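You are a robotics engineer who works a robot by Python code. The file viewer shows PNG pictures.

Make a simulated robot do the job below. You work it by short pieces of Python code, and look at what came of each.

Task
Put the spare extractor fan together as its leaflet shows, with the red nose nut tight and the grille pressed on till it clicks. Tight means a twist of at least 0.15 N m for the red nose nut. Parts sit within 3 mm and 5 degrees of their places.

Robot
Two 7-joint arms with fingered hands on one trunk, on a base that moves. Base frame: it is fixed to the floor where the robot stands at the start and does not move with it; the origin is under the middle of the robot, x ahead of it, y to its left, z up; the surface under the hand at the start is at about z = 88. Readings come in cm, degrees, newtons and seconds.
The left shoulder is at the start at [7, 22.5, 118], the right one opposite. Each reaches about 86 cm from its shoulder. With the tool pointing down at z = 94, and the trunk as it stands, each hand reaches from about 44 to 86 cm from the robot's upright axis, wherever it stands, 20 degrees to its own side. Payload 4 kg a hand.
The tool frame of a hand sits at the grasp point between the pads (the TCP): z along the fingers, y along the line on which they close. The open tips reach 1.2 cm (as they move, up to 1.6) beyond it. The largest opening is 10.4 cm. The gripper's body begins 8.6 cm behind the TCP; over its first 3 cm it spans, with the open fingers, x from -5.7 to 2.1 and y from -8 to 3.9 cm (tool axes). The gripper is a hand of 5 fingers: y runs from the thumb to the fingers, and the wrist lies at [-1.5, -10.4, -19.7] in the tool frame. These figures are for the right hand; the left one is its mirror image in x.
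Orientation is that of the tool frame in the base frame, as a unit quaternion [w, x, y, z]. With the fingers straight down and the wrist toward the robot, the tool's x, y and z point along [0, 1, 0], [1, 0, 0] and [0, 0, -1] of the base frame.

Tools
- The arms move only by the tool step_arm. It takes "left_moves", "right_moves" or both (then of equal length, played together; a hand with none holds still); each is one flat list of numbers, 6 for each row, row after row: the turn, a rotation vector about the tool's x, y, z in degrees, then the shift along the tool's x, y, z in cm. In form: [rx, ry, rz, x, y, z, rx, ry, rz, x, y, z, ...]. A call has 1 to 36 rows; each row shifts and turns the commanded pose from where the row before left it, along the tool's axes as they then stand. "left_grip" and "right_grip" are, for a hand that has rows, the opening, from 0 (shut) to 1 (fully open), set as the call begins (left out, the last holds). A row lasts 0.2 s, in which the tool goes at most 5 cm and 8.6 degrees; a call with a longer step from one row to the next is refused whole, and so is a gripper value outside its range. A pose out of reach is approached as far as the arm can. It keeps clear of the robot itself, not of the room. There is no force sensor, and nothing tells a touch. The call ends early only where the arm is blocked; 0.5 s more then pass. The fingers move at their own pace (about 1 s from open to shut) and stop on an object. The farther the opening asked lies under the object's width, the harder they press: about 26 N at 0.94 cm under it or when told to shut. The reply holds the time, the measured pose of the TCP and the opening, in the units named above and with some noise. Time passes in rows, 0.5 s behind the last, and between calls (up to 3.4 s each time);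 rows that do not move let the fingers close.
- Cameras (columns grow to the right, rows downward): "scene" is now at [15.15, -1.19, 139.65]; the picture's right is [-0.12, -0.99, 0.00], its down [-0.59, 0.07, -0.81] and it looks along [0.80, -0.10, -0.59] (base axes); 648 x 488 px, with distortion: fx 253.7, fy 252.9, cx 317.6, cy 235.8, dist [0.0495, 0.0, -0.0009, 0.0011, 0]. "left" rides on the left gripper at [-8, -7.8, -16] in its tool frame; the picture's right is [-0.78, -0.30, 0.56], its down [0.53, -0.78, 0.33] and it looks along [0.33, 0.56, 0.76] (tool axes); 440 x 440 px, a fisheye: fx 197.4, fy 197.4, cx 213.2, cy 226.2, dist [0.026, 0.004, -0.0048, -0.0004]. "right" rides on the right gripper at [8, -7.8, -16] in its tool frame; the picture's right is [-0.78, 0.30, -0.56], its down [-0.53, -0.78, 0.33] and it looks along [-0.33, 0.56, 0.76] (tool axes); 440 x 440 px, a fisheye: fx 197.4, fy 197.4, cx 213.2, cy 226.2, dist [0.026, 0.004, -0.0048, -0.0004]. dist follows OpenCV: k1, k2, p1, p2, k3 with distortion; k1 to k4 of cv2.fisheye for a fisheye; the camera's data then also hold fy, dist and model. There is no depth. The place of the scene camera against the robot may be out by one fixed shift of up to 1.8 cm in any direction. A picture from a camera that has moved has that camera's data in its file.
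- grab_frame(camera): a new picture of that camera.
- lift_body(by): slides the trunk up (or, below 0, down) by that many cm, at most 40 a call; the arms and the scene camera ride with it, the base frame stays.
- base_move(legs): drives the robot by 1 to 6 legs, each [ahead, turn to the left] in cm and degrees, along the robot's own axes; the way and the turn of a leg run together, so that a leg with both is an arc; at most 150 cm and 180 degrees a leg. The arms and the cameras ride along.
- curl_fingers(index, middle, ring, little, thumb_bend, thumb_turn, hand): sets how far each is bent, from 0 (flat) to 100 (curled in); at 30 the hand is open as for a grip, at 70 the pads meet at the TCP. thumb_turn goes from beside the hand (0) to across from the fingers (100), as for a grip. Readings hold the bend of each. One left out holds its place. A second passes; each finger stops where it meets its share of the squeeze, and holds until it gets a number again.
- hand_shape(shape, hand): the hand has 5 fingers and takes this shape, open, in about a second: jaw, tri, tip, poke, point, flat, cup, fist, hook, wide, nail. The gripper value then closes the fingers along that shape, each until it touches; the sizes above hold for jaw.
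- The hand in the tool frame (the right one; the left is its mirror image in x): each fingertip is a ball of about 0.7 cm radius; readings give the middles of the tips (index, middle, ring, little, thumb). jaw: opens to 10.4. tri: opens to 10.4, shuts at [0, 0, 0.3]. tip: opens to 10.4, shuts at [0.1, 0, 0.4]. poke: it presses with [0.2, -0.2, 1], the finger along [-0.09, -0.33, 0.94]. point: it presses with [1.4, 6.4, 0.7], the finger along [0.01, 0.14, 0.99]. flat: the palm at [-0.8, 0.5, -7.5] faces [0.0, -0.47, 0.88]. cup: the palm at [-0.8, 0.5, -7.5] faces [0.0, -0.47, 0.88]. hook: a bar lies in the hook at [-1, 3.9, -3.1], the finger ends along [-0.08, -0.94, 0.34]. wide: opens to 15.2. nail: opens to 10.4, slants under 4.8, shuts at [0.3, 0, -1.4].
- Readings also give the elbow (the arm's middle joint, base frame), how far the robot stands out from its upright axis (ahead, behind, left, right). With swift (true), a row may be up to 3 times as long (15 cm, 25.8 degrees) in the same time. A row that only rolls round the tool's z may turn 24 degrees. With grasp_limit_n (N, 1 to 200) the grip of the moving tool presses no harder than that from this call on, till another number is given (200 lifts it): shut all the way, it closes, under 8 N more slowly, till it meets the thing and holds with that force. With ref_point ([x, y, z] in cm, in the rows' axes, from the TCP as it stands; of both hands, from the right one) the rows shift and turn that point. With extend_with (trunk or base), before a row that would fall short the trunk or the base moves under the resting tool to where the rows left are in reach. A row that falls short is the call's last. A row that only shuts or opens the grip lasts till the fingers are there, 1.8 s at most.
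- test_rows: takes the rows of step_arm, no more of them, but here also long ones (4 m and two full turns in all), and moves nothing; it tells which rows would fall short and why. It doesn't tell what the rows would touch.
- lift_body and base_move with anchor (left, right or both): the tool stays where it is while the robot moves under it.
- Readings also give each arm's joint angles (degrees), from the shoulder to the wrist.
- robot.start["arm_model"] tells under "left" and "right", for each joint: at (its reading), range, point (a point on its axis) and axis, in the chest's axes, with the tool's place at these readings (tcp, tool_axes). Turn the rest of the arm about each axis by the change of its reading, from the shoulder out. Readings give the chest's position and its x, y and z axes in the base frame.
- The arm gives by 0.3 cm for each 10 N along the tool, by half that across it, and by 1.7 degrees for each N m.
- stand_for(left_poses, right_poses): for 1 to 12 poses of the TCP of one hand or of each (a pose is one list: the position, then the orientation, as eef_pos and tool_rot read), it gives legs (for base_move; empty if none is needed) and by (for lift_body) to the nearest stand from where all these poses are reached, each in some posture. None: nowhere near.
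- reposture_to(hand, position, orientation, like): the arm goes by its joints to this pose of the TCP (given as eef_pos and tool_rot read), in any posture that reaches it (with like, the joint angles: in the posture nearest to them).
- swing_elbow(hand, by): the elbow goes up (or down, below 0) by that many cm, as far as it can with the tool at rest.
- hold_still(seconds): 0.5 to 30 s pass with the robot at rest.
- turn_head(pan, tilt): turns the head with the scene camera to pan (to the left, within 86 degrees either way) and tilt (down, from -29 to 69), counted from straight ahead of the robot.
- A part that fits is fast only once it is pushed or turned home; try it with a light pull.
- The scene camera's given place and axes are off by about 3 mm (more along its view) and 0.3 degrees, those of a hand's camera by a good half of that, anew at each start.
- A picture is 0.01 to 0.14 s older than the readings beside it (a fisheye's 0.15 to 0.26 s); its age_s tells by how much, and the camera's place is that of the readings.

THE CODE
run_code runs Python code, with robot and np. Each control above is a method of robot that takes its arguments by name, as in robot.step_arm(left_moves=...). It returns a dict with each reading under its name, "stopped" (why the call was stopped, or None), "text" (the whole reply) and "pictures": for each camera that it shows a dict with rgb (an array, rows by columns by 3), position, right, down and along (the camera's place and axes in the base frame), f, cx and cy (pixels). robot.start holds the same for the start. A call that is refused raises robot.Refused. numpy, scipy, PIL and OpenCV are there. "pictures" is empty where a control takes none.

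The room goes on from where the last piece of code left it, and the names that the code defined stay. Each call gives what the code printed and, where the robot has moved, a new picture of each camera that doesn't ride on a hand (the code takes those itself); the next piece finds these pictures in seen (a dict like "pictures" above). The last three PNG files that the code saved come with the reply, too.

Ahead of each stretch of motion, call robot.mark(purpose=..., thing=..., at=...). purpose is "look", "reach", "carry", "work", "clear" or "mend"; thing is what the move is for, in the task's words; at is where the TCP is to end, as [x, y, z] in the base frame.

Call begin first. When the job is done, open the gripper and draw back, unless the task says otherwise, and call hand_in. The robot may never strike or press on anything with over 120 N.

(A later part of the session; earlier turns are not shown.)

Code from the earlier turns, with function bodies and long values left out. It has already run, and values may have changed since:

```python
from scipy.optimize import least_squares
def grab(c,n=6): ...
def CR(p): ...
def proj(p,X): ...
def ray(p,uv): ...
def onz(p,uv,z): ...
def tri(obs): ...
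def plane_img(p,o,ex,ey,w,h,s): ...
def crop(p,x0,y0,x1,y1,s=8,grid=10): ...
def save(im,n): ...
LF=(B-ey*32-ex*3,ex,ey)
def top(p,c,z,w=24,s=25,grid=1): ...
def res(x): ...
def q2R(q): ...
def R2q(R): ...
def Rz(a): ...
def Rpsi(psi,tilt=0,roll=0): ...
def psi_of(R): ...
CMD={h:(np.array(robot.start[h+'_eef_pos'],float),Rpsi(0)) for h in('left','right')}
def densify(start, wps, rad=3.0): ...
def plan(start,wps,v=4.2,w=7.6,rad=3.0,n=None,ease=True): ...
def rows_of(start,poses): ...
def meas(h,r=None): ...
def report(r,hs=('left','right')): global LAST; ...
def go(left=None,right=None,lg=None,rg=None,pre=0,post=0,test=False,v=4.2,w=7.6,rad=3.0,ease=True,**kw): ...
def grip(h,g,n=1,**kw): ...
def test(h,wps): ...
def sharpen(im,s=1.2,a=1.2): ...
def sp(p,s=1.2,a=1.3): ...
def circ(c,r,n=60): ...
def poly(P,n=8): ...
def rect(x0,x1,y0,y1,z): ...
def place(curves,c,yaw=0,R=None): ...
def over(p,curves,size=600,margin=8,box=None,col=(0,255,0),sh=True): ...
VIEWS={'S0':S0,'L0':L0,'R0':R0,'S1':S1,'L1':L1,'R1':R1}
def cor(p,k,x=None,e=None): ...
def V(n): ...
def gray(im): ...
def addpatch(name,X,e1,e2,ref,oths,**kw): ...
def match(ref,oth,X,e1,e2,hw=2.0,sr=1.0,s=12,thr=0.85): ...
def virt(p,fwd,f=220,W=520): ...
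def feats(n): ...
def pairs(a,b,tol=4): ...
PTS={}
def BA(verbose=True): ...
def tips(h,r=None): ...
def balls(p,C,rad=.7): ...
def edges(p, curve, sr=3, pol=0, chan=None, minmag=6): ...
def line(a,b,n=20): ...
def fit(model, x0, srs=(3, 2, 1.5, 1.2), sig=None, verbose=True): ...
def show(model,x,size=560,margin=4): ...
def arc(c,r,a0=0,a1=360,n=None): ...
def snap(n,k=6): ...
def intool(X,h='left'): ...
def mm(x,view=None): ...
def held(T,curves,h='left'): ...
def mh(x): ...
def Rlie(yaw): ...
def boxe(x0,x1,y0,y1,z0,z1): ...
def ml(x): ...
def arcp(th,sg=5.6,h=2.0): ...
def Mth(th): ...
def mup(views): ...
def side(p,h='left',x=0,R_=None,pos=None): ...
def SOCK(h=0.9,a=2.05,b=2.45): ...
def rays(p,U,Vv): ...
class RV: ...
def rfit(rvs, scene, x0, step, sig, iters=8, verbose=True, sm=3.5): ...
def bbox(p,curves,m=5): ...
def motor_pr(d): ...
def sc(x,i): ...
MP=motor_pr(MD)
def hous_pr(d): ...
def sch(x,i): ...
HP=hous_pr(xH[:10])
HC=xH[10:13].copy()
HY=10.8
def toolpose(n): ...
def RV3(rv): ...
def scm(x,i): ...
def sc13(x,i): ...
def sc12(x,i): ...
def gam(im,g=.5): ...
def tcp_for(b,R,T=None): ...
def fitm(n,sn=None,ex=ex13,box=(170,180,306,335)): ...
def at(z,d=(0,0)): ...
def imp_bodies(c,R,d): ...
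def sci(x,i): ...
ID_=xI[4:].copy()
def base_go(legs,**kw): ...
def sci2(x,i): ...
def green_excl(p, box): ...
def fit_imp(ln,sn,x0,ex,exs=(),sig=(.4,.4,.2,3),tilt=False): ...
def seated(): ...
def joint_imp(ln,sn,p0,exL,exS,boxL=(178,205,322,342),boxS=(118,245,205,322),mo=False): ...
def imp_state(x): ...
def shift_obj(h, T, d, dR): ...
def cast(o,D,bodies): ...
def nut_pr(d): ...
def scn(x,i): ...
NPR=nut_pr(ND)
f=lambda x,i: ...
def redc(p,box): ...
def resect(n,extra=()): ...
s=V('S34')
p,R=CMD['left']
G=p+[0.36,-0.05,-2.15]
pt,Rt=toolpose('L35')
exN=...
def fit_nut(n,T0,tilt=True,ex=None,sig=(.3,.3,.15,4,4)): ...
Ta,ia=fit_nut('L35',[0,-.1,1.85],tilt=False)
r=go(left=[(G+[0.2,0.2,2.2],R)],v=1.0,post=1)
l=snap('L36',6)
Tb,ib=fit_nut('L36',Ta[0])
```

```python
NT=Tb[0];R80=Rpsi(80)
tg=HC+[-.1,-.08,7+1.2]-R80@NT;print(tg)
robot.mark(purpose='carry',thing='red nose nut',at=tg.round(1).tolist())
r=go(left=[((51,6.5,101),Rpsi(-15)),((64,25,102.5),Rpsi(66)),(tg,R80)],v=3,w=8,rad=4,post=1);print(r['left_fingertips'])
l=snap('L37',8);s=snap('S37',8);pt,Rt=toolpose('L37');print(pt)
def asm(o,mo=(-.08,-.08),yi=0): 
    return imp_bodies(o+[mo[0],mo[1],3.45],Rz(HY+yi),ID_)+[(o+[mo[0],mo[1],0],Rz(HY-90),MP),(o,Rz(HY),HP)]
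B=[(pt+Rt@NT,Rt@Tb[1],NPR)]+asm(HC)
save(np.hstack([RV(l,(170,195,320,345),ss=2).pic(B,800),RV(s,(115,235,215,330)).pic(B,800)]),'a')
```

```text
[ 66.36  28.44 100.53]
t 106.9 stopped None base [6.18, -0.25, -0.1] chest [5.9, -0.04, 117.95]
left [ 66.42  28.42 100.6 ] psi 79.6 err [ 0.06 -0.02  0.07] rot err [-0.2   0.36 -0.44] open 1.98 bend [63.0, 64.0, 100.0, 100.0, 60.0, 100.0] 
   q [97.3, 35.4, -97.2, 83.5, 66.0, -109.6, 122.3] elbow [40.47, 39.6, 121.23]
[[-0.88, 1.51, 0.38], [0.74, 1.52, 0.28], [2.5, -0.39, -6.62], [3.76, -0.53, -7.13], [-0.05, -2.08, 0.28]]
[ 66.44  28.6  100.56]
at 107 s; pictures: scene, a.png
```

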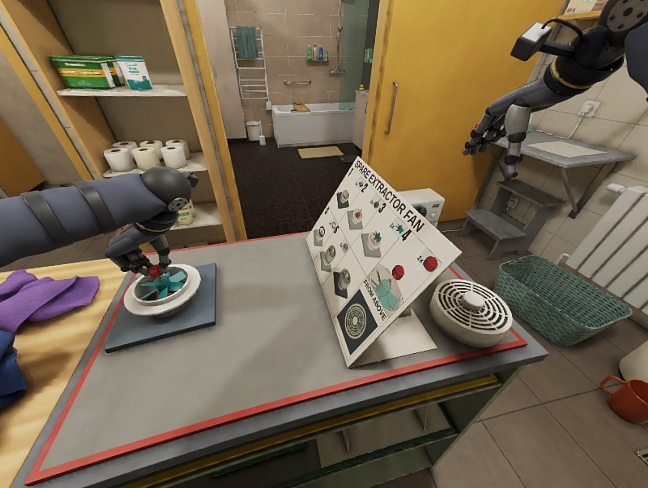

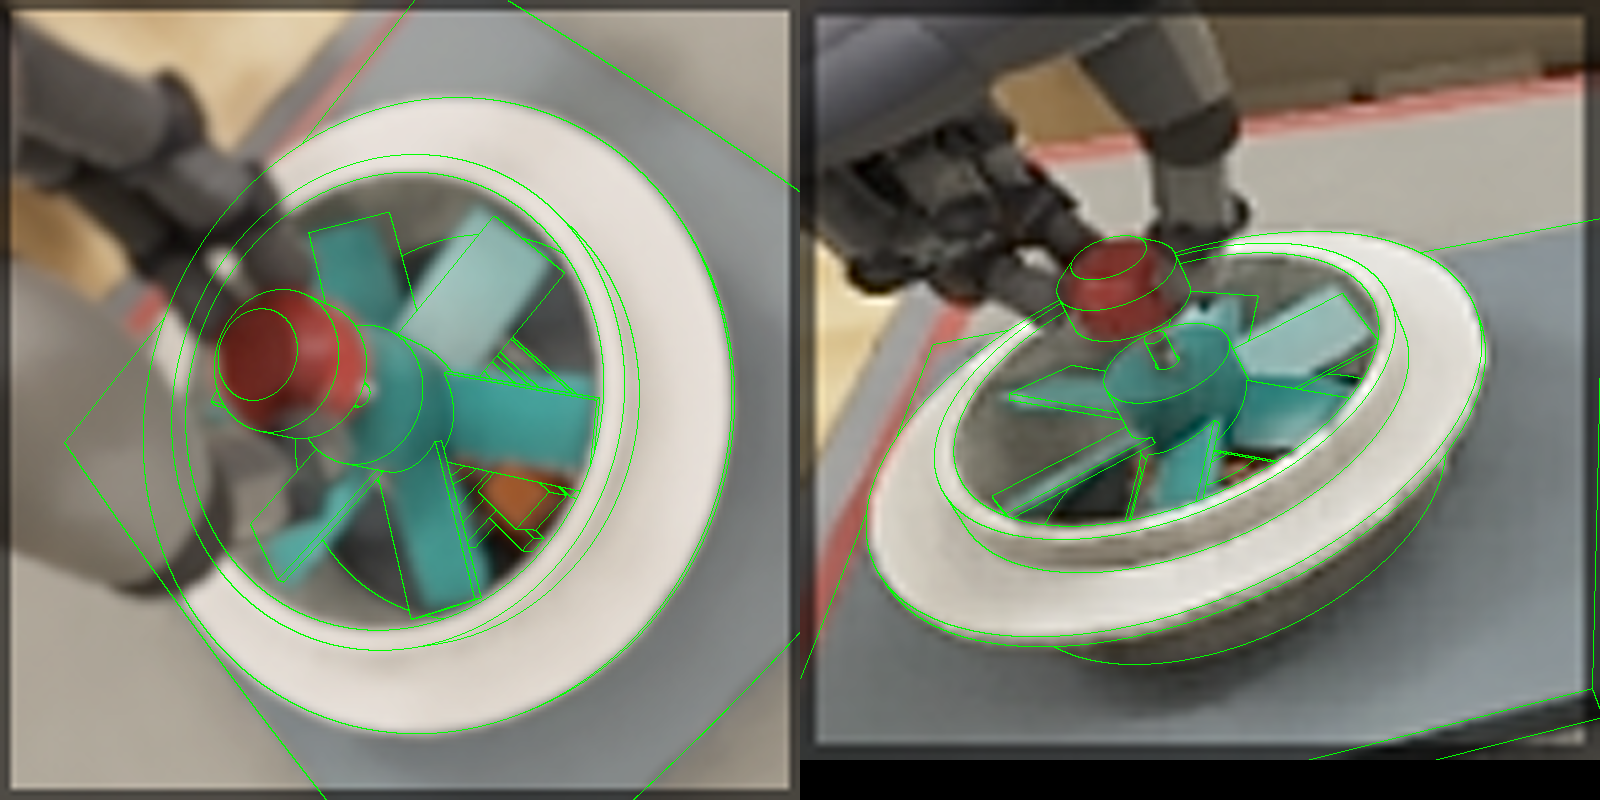

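```python
exL37=[[(170,190),(210,200),(226,232),(230,249),(222,247),(213,251),(208,258),(207,266),(212,276),(221,271),(231,270),(237,278),(234,290),(222,300),(212,309),(170,312)]]
exS37=[[(110,230),(175,230),(175,266),(170,272),(164,272),(163,265),(153,264),(148,270),(148,278),(143,279),(135,274),(120,274),(110,265)]]
def joint_nut(ln,sn,p0,exL,exS,yi=6,boxL=(178,208,312,338),boxS=(118,250,205,322),tilt=True):
    rv=[RV(V(ln),boxL,exL,ss=2)]+([RV(V(sn),boxS,exS)] if sn else [])
    def f(x,i):
        o=HC+(x[6:9] if i==0 else x[9:12]);R=RV3([x[3],x[4],0])
        return [(o+x[:3]+[0,0,1.]-R@[0,0,1.],R,NPR)]+asm(o,x[12:14],x[5])
    x=rfit(rv,f,list(p0)+[0,0,yi]+[0]*6+[-.08,-.08],[.04]*3+[1.5*tilt]*2+[1]+[.04]*8,[.4,.4,.3,2,2,10]+[.3]*6+[.1,.1],iters=12)
    R=RV3([x[3],x[4],0]);print('nut bottom - shaft tip',x[:3]+[0,0,1.]-R@[0,0,1.]-[x[12],x[13],7])
    return x,np.hstack([v.pic(f(x,i),800) for i,v in enumerate(rv)])
x37,im=joint_nut('L37','S37',pt+Rt@NT-HC,exL37,exS37);save(im,'a')
print('nut in tool',Rt.T@(HC+x37[6:9]+x37[:3]-pt))
```

```text
it 11 res 0.0251 [0.06, 0.04, 8.19, -0.44, -1.48, 5.83, -0.06, 0.02, -0.02, 0.08, 0.02, -0.12, -0.02, -0.08] 
  sd [0.02, 0.03, 0.05, 1.49, 1.28, 0.13, 0.0, 0.0, 0.01, 0.01, 0.01, 0.01, 0.01, 0.01]
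nut bottom - shaft tip [0.11 0.11 1.19]
nut in tool [-0.09 -0.06  1.95]
at 107 s; pictures: a.png
```

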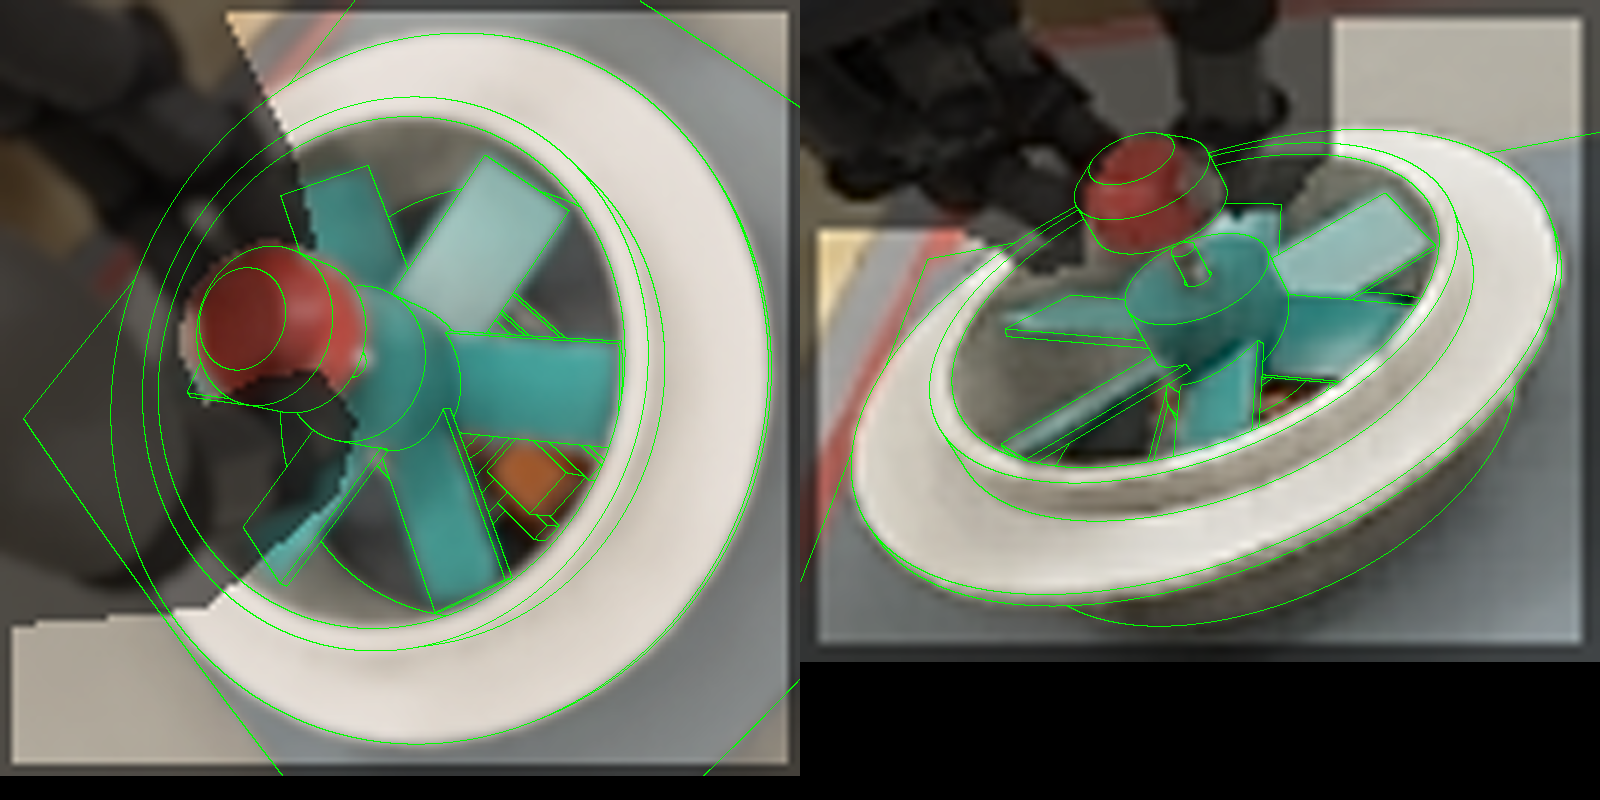

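```python
p,R=CMD['left'];NT=np.array([-.07,-.06,1.92])
robot.mark(purpose='carry',thing='red nose nut',at=(p+[-.11,-.1,-1.6]).round(1).tolist())
r=go(left=[(p+[-.11,-.1,-.9],R),(p+[-.11,-.1,-1.6],R)],v=0.35,rad=0);print(r['left_fingertips'])
l=snap('L38',8);s=snap('S38',8);pt,Rt=toolpose('L38');print(pt)
def exS_nut(dz): return [(np.array(exS37[0])+np.array([1.55,2.95])*dz*(np.array(exS37[0])[:,1:]>240)).tolist()]
x38,im=joint_nut('L38','S38',[-.03,-.06,6.7],exL37,exS_nut(1.5),boxL=(175,200,312,340));save(im,'a')
print('nut in tool',Rt.T@(HC+x38[6:9]+x38[:3]-pt))
```

```text
t 108.6 stopped None base [6.18, -0.25, -0.1] chest [5.94, -0.03, 117.94]
left [66.37 28.41 98.86] psi 79.6 err [ 0.12  0.07 -0.07] rot err [-0.08  0.35 -0.44] open 2.02 bend [63.0, 64.0, 100.0, 100.0, 60.0, 100.0] 
   q [100.7, 34.9, -105.3, 84.1, 70.3, -104.4, 125.1] elbow [41.07, 39.29, 122.57]
[[-0.85, 1.56, 0.41], [0.74, 1.52, 0.28], [2.5, -0.39, -6.62], [3.76, -0.53, -7.13], [-0.16, -1.9, 0.24]]
[66.34 28.62 98.88]
it 10 res 0.0242 [-0.08, 0.02, 6.51, -0.65, -0.95, 5.57, -0.0, 0.1, 0.0, 0.07, 0.03, -0.12, -0.03, -0.07] 
  sd [0.02, 0.03, 0.04, 1.47, 1.35, 0.15, 0.0, 0.0, 0.01, 0.01, 0.01, 0.02, 0.01, 0.01]
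nut bottom - shaft tip [-0.04  0.08 -0.49]
nut in tool [-0.11 -0.02  1.93]
at 109 s; pictures: scene, a.png
```

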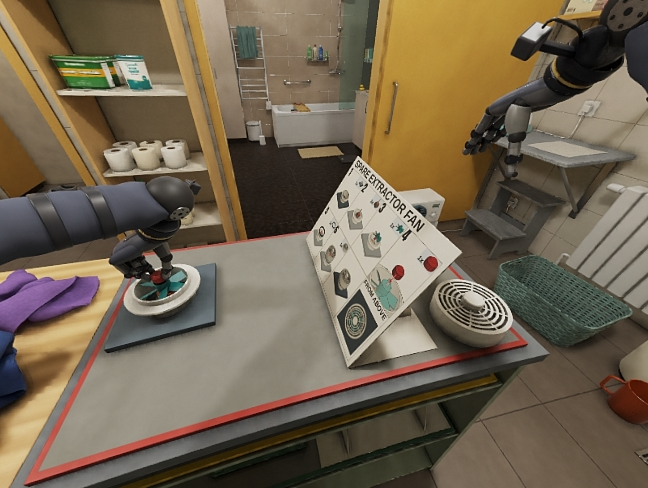

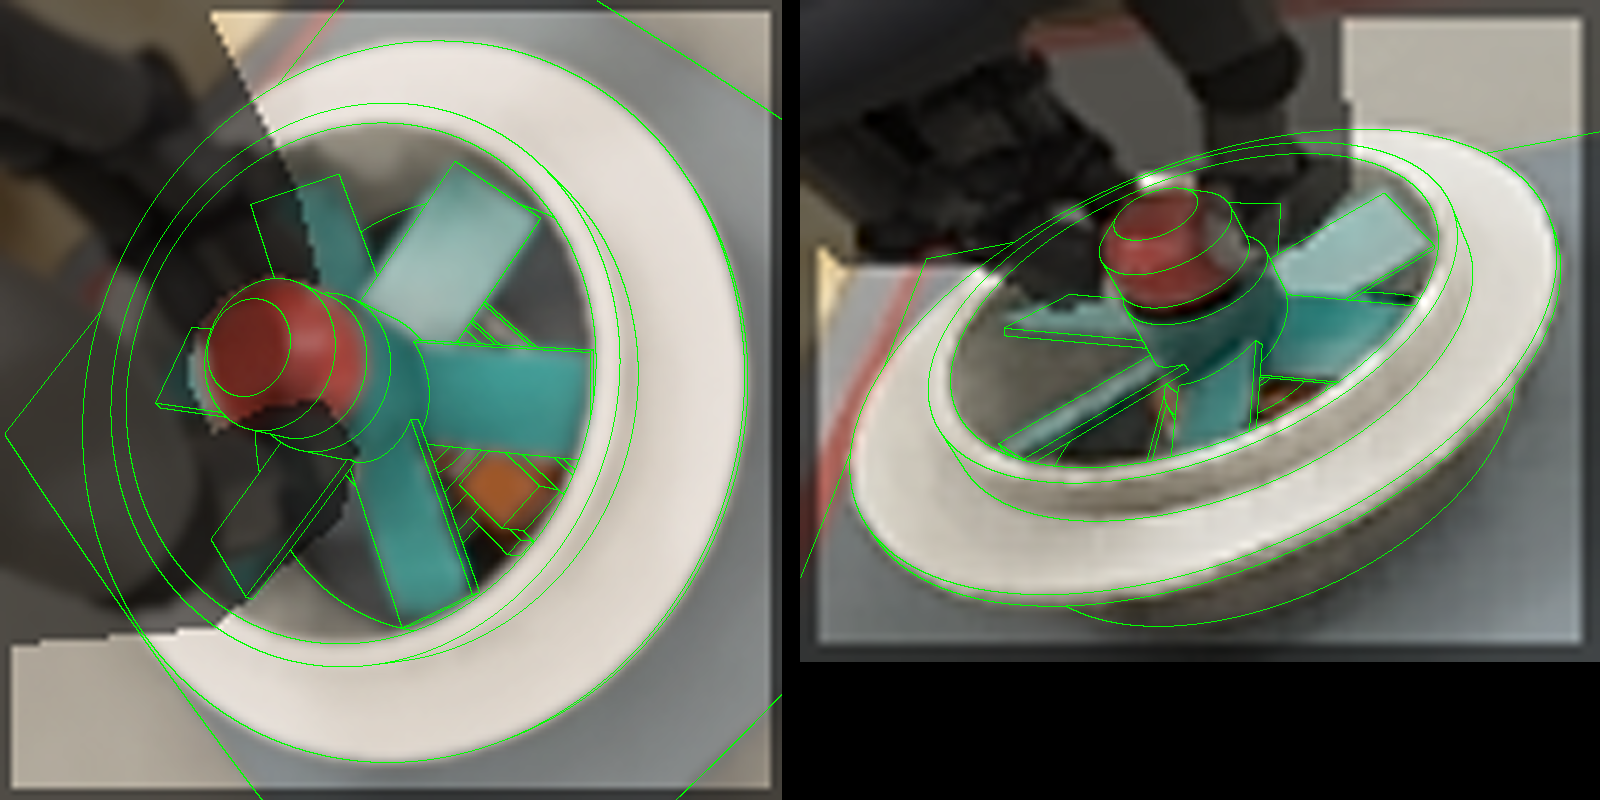

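```python
p,R=CMD['left']
robot.mark(purpose='work',thing='red nose nut',at=(p+[0,0,-.35]).round(1).tolist())
r=go(left=[(p+[0.02,-.05,-.35],R)],v=0.2,rad=0);print(r['left_fingertips'])
l=snap('L39',8);s=snap('S39',8);pt,Rt=toolpose('L39');print(pt)
x39,im=joint_nut('L39','S39',[-.03,-.06,6.3],exL37,exS_nut(1.8),boxL=(175,198,312,340));save(im,'a')
print('nut in tool',Rt.T@(HC+x39[6:9]+x39[:3]-pt))
```

```text
t 109.3 stopped None base [6.18, -0.25, -0.1] chest [5.91, -0.04, 117.95]
left [66.26 28.48 98.87] psi 79.6 err [-0.01  0.19  0.29] rot err [-0.09  0.24 -0.44] open 2.07 bend [63.0, 64.0, 100.0, 100.0, 60.0, 100.0] 
   q [100.5, 34.8, -105.3, 84.0, 70.1, -104.2, 125.2] elbow [40.86, 39.78, 122.56]
[[-0.85, 1.56, 0.41], [0.74, 1.52, 0.28], [2.5, -0.39, -6.62], [3.76, -0.53, -7.13], [-0.06, -1.91, 0.18]]
[66.31 28.51 98.75]
it 10 res 0.0240 [-0.06, -0.0, 6.49, -0.85, -0.44, 5.86, 0.02, 0.06, 0.03, 0.07, 0.01, -0.1, -0.05, -0.06] 
  sd [0.02, 0.03, 0.03, 1.48, 1.32, 0.15, 0.0, 0.0, 0.01, 0.01, 0.01, 0.01, 0.01, 0.01]
nut bottom - shaft tip [ 0.01  0.04 -0.51]
nut in tool [-0.16  0.03  1.79]
at 109 s; pictures: scene, a.png
```

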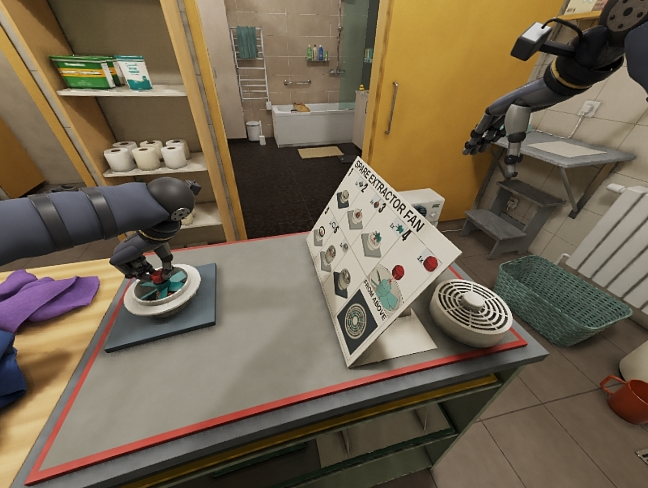

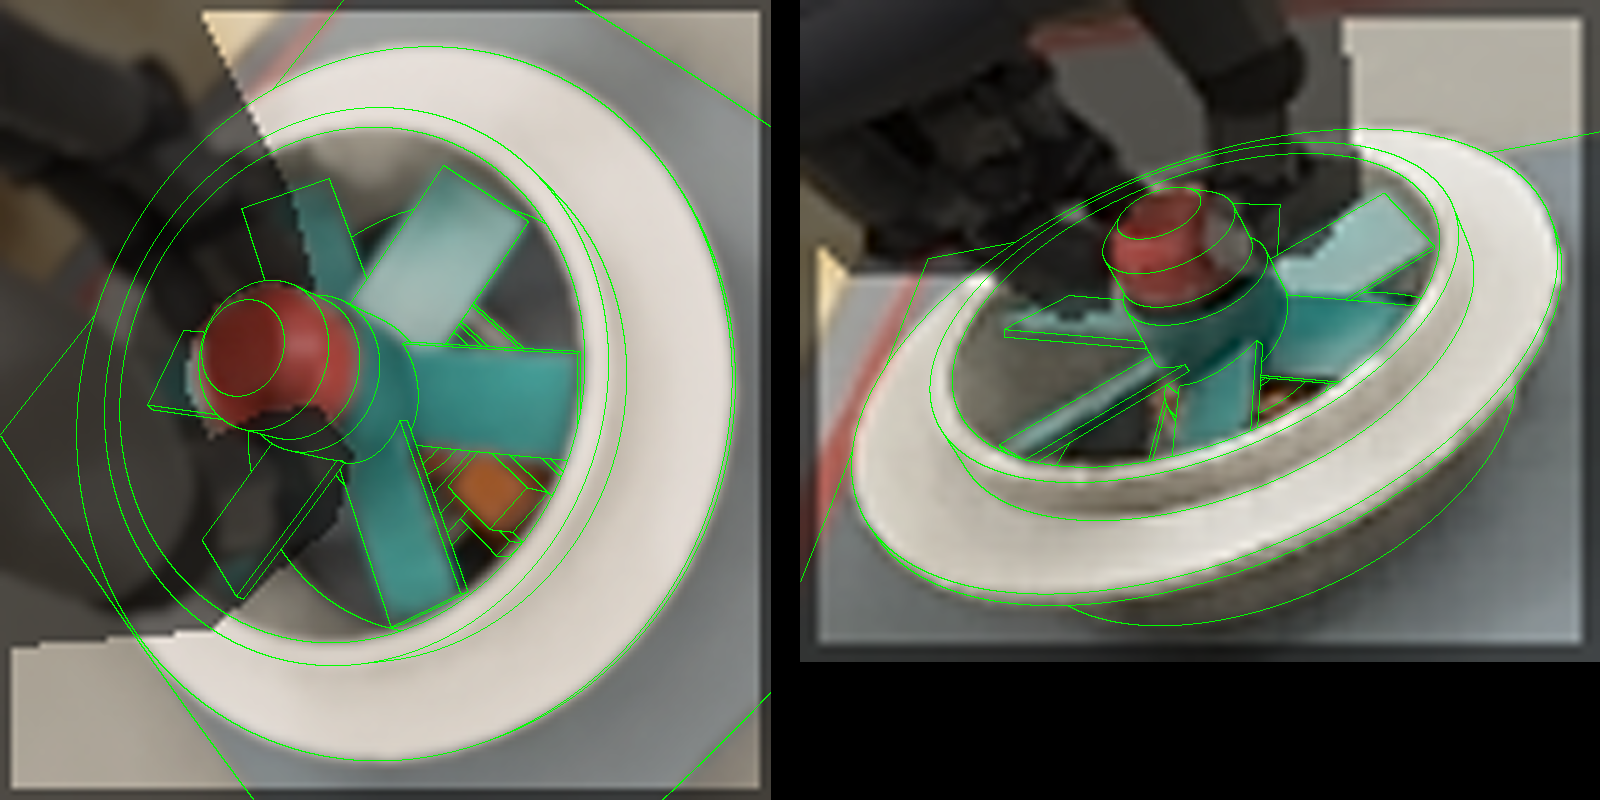

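```python
NT=np.array([-.08,-.03,1.9]);p,R=CMD['left'];AXN=(p+R@NT)[:2].copy();ZN=p[2];print(AXN,ZN)
def npose(psi,z,T=None):
    T=NT if T is None else T;R=Rpsi(psi);o=R@T;return (np.array([AXN[0]-o[0],AXN[1]-o[1],z]),R)
def turn(a,b,z0,z1,w=13,**kw):
    n=int(abs(b-a)//20)+1;return go(left=[npose(a+(b-a)*k/n,z0+(z1-z0)*k/n) for k in range(1,n+1)],w=w,rad=0,**kw)
def nutlook(n,zn,yi=6,show=True):
    l=snap(n,6);pt,Rt=toolpose(n)
    x,im=joint_nut(n,None,[-.05,-.05,zn],exL37,None,yi=yi,boxL=(175,195,312,340),tilt=False)
    print('TCP over floor %.2f'%(pt[2]-HC[2]-x[8]),'nut in tool',Rt.T@(HC+x[6:9]+x[:3]-pt))
    return x,np.hstack([im[:,:800],crop(sp(l),190,230,270,310,10)])
robot.mark(purpose='work',thing='red nose nut',at=npose(-15,ZN)[0].round(1).tolist())
r=turn(80,-15,ZN+.08,ZN+.05);print(r['left_fingertips'])
x40,im=nutlook('L40',6.4);save(im,'a')
```

```text
[66.35 28.24] 98.58339315527304
t 111.5 stopped None base [6.18, -0.25, -0.1] chest [5.91, -0.01, 118.0]
left [66.57 28.38 98.7 ] psi -15.3 err [0.17 0.07 0.07] rot err [-0.14  0.18 -0.27] open 2.06 bend [63.0, 64.0, 100.0, 100.0, 60.0, 100.0] 
   q [102.1, 59.4, -105.6, 97.9, 78.7, -50.5, 28.9] elbow [31.3, 49.89, 121.37]
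[[-0.85, 1.56, 0.41], [0.88, 1.53, 0.39], [2.5, -0.39, -6.62], [3.76, -0.53, -7.13], [0.02, -1.92, 0.23]]
it 9 res 0.0138 [0.01, -0.03, 6.46, 0.0, 0.0, 4.76, -0.07, 0.04, -0.01, 0.0, 0.0, 0.0, 0.02, -0.12] 
  sd [0.07, 0.03, 0.12, 0.0, 0.0, 0.15, 0.0, 0.0, 0.01, 0.3, 0.3, 0.3, 0.01, 0.01]
nut bottom - shaft tip [-0.01  0.08 -0.54]
TCP over floor 8.21 nut in tool [-0.01  0.06  1.75]
at 112 s; pictures: scene, a.png
```

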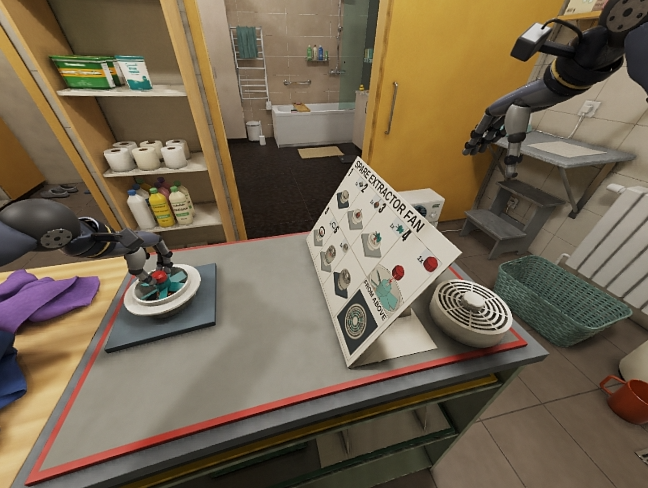

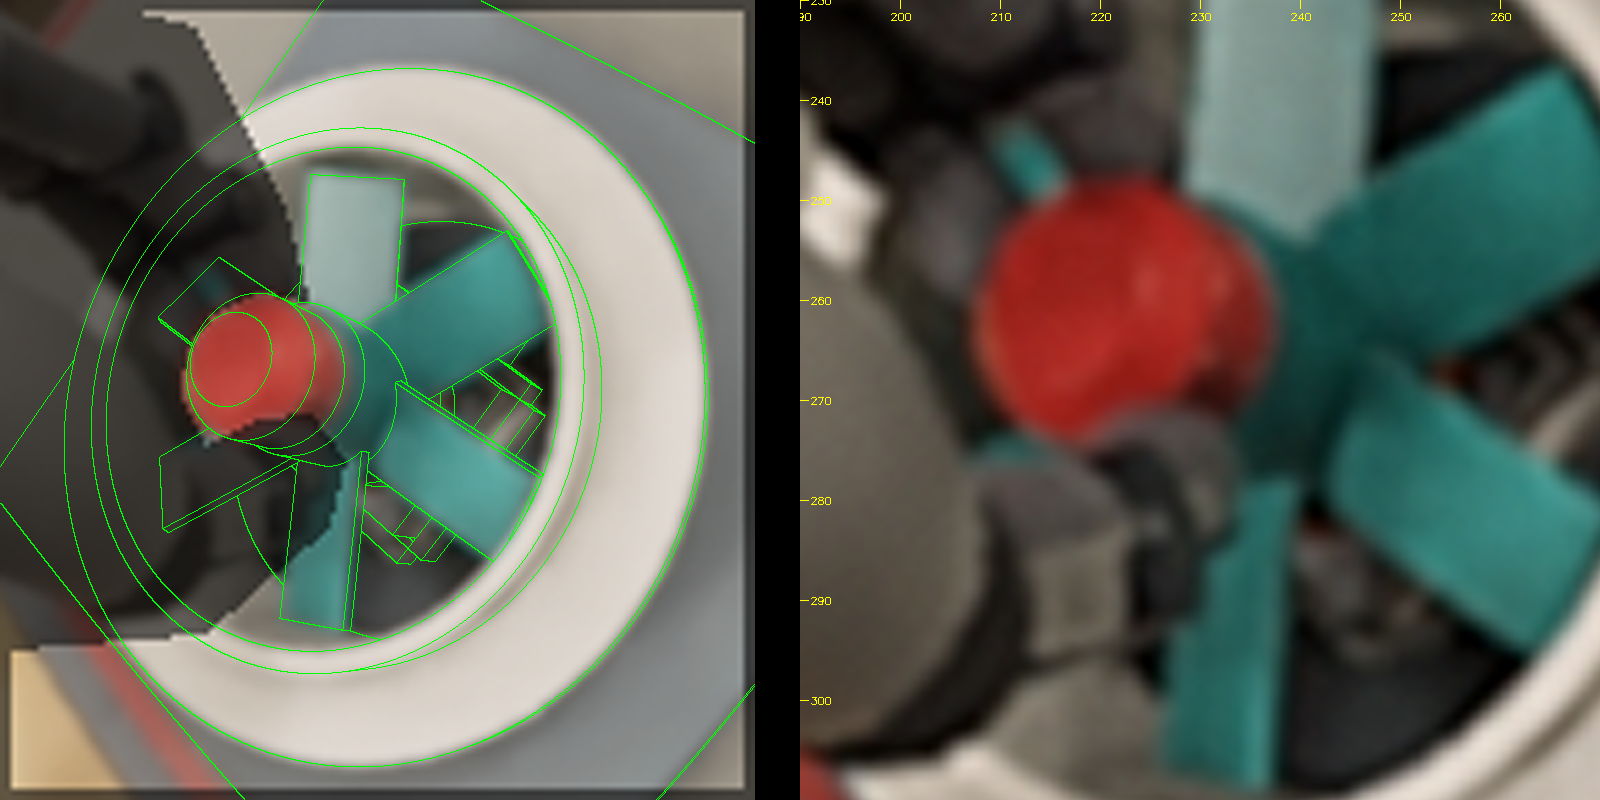

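```python
test('left',[npose(a,ZN-.1) for a in(-40,-65,-90,-105,-115,-125)])
AXN=AXN+[-.05,0]
robot.mark(purpose='work',thing='red nose nut',at=npose(-110,ZN-.15)[0].round(1).tolist())
r=turn(-15,-110,ZN,ZN-.15);print(r['left_fingertips'])
x41,im=nutlook('L41',6.3,yi=5);save(im,'a');s=snap('S41',6);save(np.hstack([crop(V('S39'),140,255,185,300,16),crop(s,140,255,185,300,16)]),'b')
```

```text
every row is in reach
left fingertips at the last pose, as now bent (base frame): [[64.8, 27.5, 98.1], [66.3, 26.5, 98.0], [68.7, 27.2, 105.0], [69.8, 26.6, 105.5], [67.5, 29.8, 98.2]]
t 113.7 stopped None base [6.18, -0.25, -0.1] chest [6.02, 0.04, 117.95]
left [66.49 28.24 98.74] psi -109.8 err [0.13 0.05 0.31] rot err [-0.41  0.31  0.19] open 2.11 bend [64.0, 65.0, 100.0, 100.0, 61.0, 100.0] 
   q [90.4, 36.8, -90.2, 46.0, 127.2, -96.9, -98.3] elbow [40.58, 40.79, 118.02]
[[-0.91, 1.45, 0.35], [0.88, 1.41, 0.35], [2.5, -0.39, -6.62], [3.76, -0.53, -7.13], [0.02, -1.95, 0.24]]
it 11 res 0.0133 [-0.01, -0.2, 6.22, 0.0, 0.0, 4.3, -0.1, -0.13, -0.02, 0.0, 0.0, 0.0, -0.01, -0.12] 
  sd [0.03, 0.09, 0.13, 0.0, 0.0, 0.2, 0.0, 0.0, 0.01, 0.3, 0.3, 0.3, 0.01, 0.01]
nut bottom - shaft tip [ 0.   -0.08 -0.78]
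TCP over floor 8.09 nut in tool [ 0.08 -0.01  1.87]
at 114 s; pictures: scene, a.png, b.png
```

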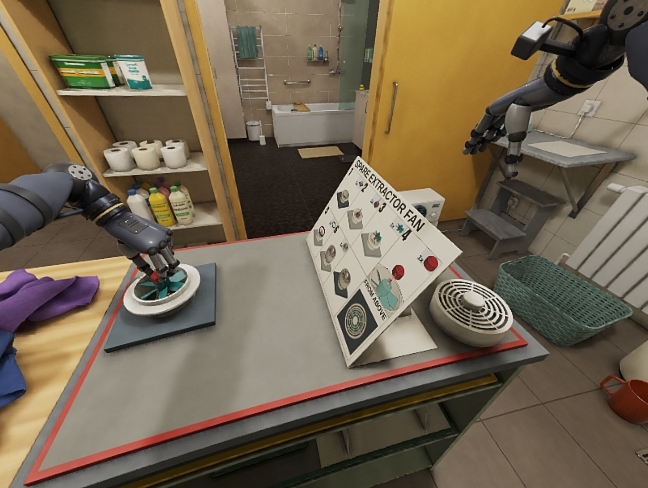

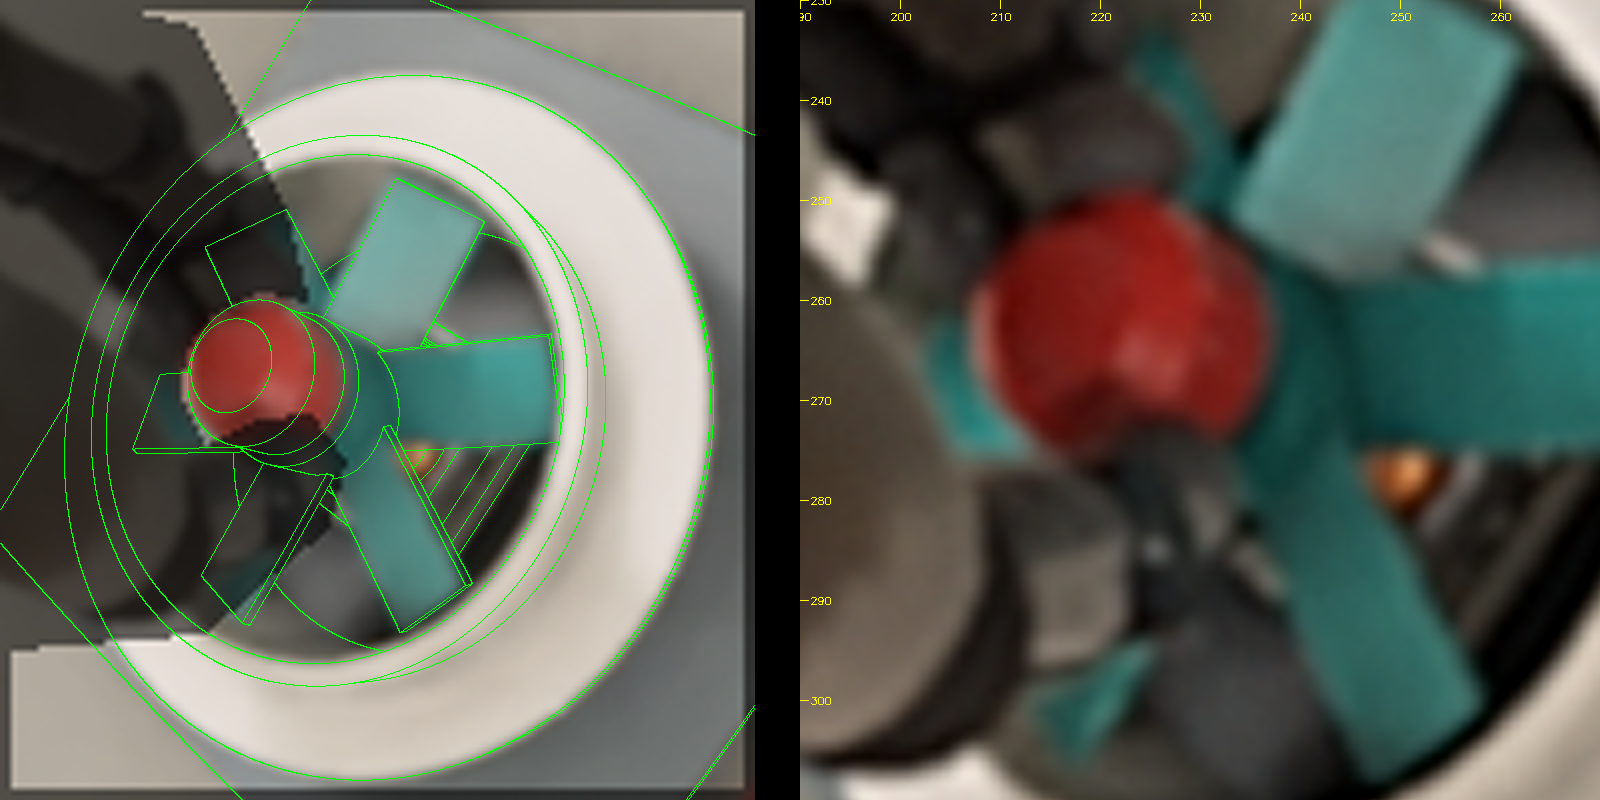

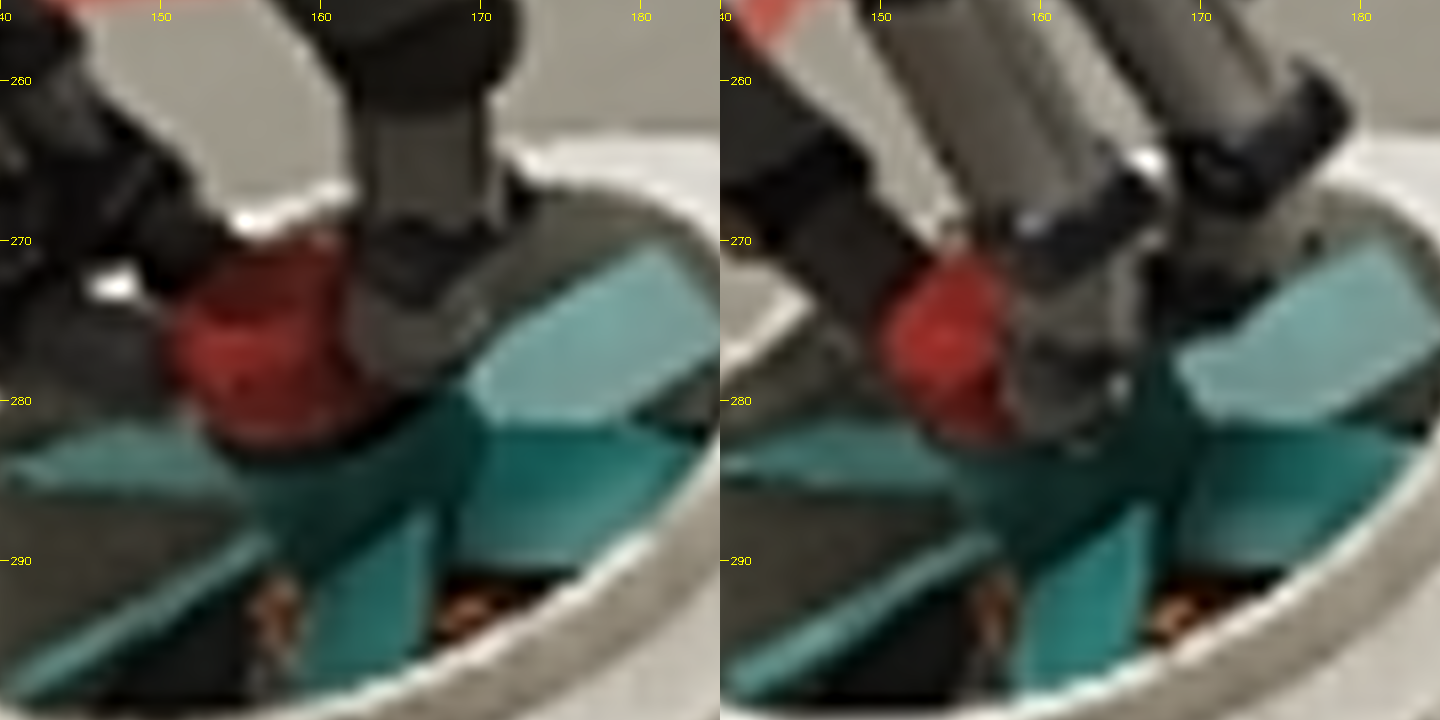

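```python
def nut_h(n,zn=6.3,yi=5,ex=None):
    rv=[RV(V(n),(175,195,312,340),ex or exL37,ss=2)]
    def f(x,i):
        o=HC+x[4:7];return [(o+[x[2],x[3],x[0]],np.eye(3),NPR)]+asm(o,x[2:4],x[1])
    x=rfit(rv,f,[zn,yi,-.02,-.1,0,0,0],[.05,1]+[.04]*5,[.4,10,.1,.1,.3,.3,.3],iters=10,verbose=False)
    pt,Rt=toolpose(n);print(n,'nut z %.2f imp yaw %.1f'%(x[0],x[1]),'axis',x[2:4],'cam off',x[4:7],'nut in tool',Rt.T@(HC+x[4:7]+[x[2],x[3],x[0]]-pt))
    return x,np.hstack([rv[0].pic(f(x,0),800),crop(sp(V(n)),190,230,270,310,10)])
for n in('L39','L40','L41'): x,im=nut_h(n)
```

```text
L39 nut z 6.51 imp yaw 5.9 axis [-0.07 -0.06] cam off [0.02 0.05 0.04] nut in tool [-0.16 -0.03  1.76]
L40 nut z 6.52 imp yaw 4.8 axis [ 0.01 -0.1 ] cam off [-0.07  0.04 -0.01] nut in tool [-0.08  0.08  1.69]
L41 nut z 6.30 imp yaw 4.3 axis [-0.01 -0.13] cam off [-0.1  -0.12 -0.02] nut in tool [ 0.05 -0.08  1.78]
at 114 s; pictures: none, as the robot has not moved
```

```python
def regrip(psi0,psi1,z,force,zup=0.25):
    r=go(left=[npose(psi0,z+zup)],lg=0.37,v=0.6,post=1)
    r=turn(psi0,psi1,z+zup,z,w=21)
    r=grip('left',0,n=2,grasp_limit_n=force);print(r['left_fingertips']);return r
NT=np.array([-.03,-.05,1.8]);Z2=ZN+.03
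robot.mark(purpose='work',thing='red nose nut',at=npose(75,Z2)[0].round(1).tolist())
r=regrip(-110,75,Z2,7.5,0.15)
l=snap('L42',6);x42,im=nut_h('L42');save(im,'a')
robot.mark(purpose='work',thing='red nose nut',at=npose(-110,Z2-.3)[0].round(1).tolist())
r=turn(75,-110,Z2-.08,Z2-.3);print(r['left_fingertips'])
l=snap('L43',6);x43,im=nut_h('L43',6.15);save(im,'b')
```

```text
t 114.5 stopped None base [6.18, -0.25, -0.1] chest [6.0, 0.05, 117.95]
left [66.47 28.32 98.65] psi -109.9 err [ 0.16  0.13 -0.11] rot err [-0.01  0.58  0.08] open 2.8 bend [60.0, 61.0, 100.0, 100.0, 58.0, 100.0] 
   q [90.6, 36.8, -90.2, 46.2, 126.9, -97.1, -97.9] elbow [40.54, 40.5, 118.25]
t 117.3 stopped None base [6.18, -0.25, -0.1] chest [6.02, 0.06, 117.97]
left [66.27 28.35 98.58] psi 74.9 err [-0.01  0.05 -0.03] rot err [-0.21  0.14 -0.06] open 3.88 bend [55.0, 56.0, 95.0, 96.0, 54.0, 100.0] 
   q [100.7, 36.2, -105.4, 86.5, 68.5, -102.2, 122.4] elbow [40.49, 40.28, 122.57]
t 119.2 stopped None base [6.18, -0.25, -0.1] chest [6.01, 0.07, 117.97]
left [66.25 28.35 98.56] psi 74.8 err [-0.03  0.05 -0.05] rot err [-0.21  0.14 -0.17] open 2.02 bend [63.0, 64.0, 99.0, 100.0, 61.0, 100.0] 
   q [100.7, 36.2, -105.4, 86.5, 68.5, -102.2, 122.3] elbow [40.49, 40.28, 122.57]
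[[-0.91, 1.58, 0.43], [0.87, 1.61, 0.45], [2.44, -0.81, -6.09], [3.58, -0.84, -6.69], [0.05, -1.88, 0.3]]
L42 nut z 6.44 imp yaw 5.5 axis [-0.04 -0.08] cam off [ 0.01 -0.12  0.04] nut in tool [-0.15  0.01  1.59]
t 122.8 stopped None base [6.18, -0.25, -0.1] chest [6.04, 0.03, 117.77]
left [66.51 28.33 98.36] psi -109.9 err [0.2  0.14 0.05] rot err [-0.36 -0.05  0.08] open 1.8 bend [63.0, 65.0, 100.0, 100.0, 62.0, 100.0] 
   q [90.2, 37.0, -89.5, 46.4, 126.5, -96.6, -98.2] elbow [40.31, 40.72, 117.73]
[[-0.81, 1.47, 0.37], [0.89, 1.42, 0.4], [2.5, -0.4, -6.52], [3.69, -0.58, -7.04], [0.23, -1.85, 0.32]]
L43 nut z 6.26 imp yaw 3.9 axis [-0.03 -0.13] cam off [-0.09 -0.23  0.07] nut in tool [-0.05 -0.08  1.65]
at 123 s; pictures: scene, a.png, b.png
```

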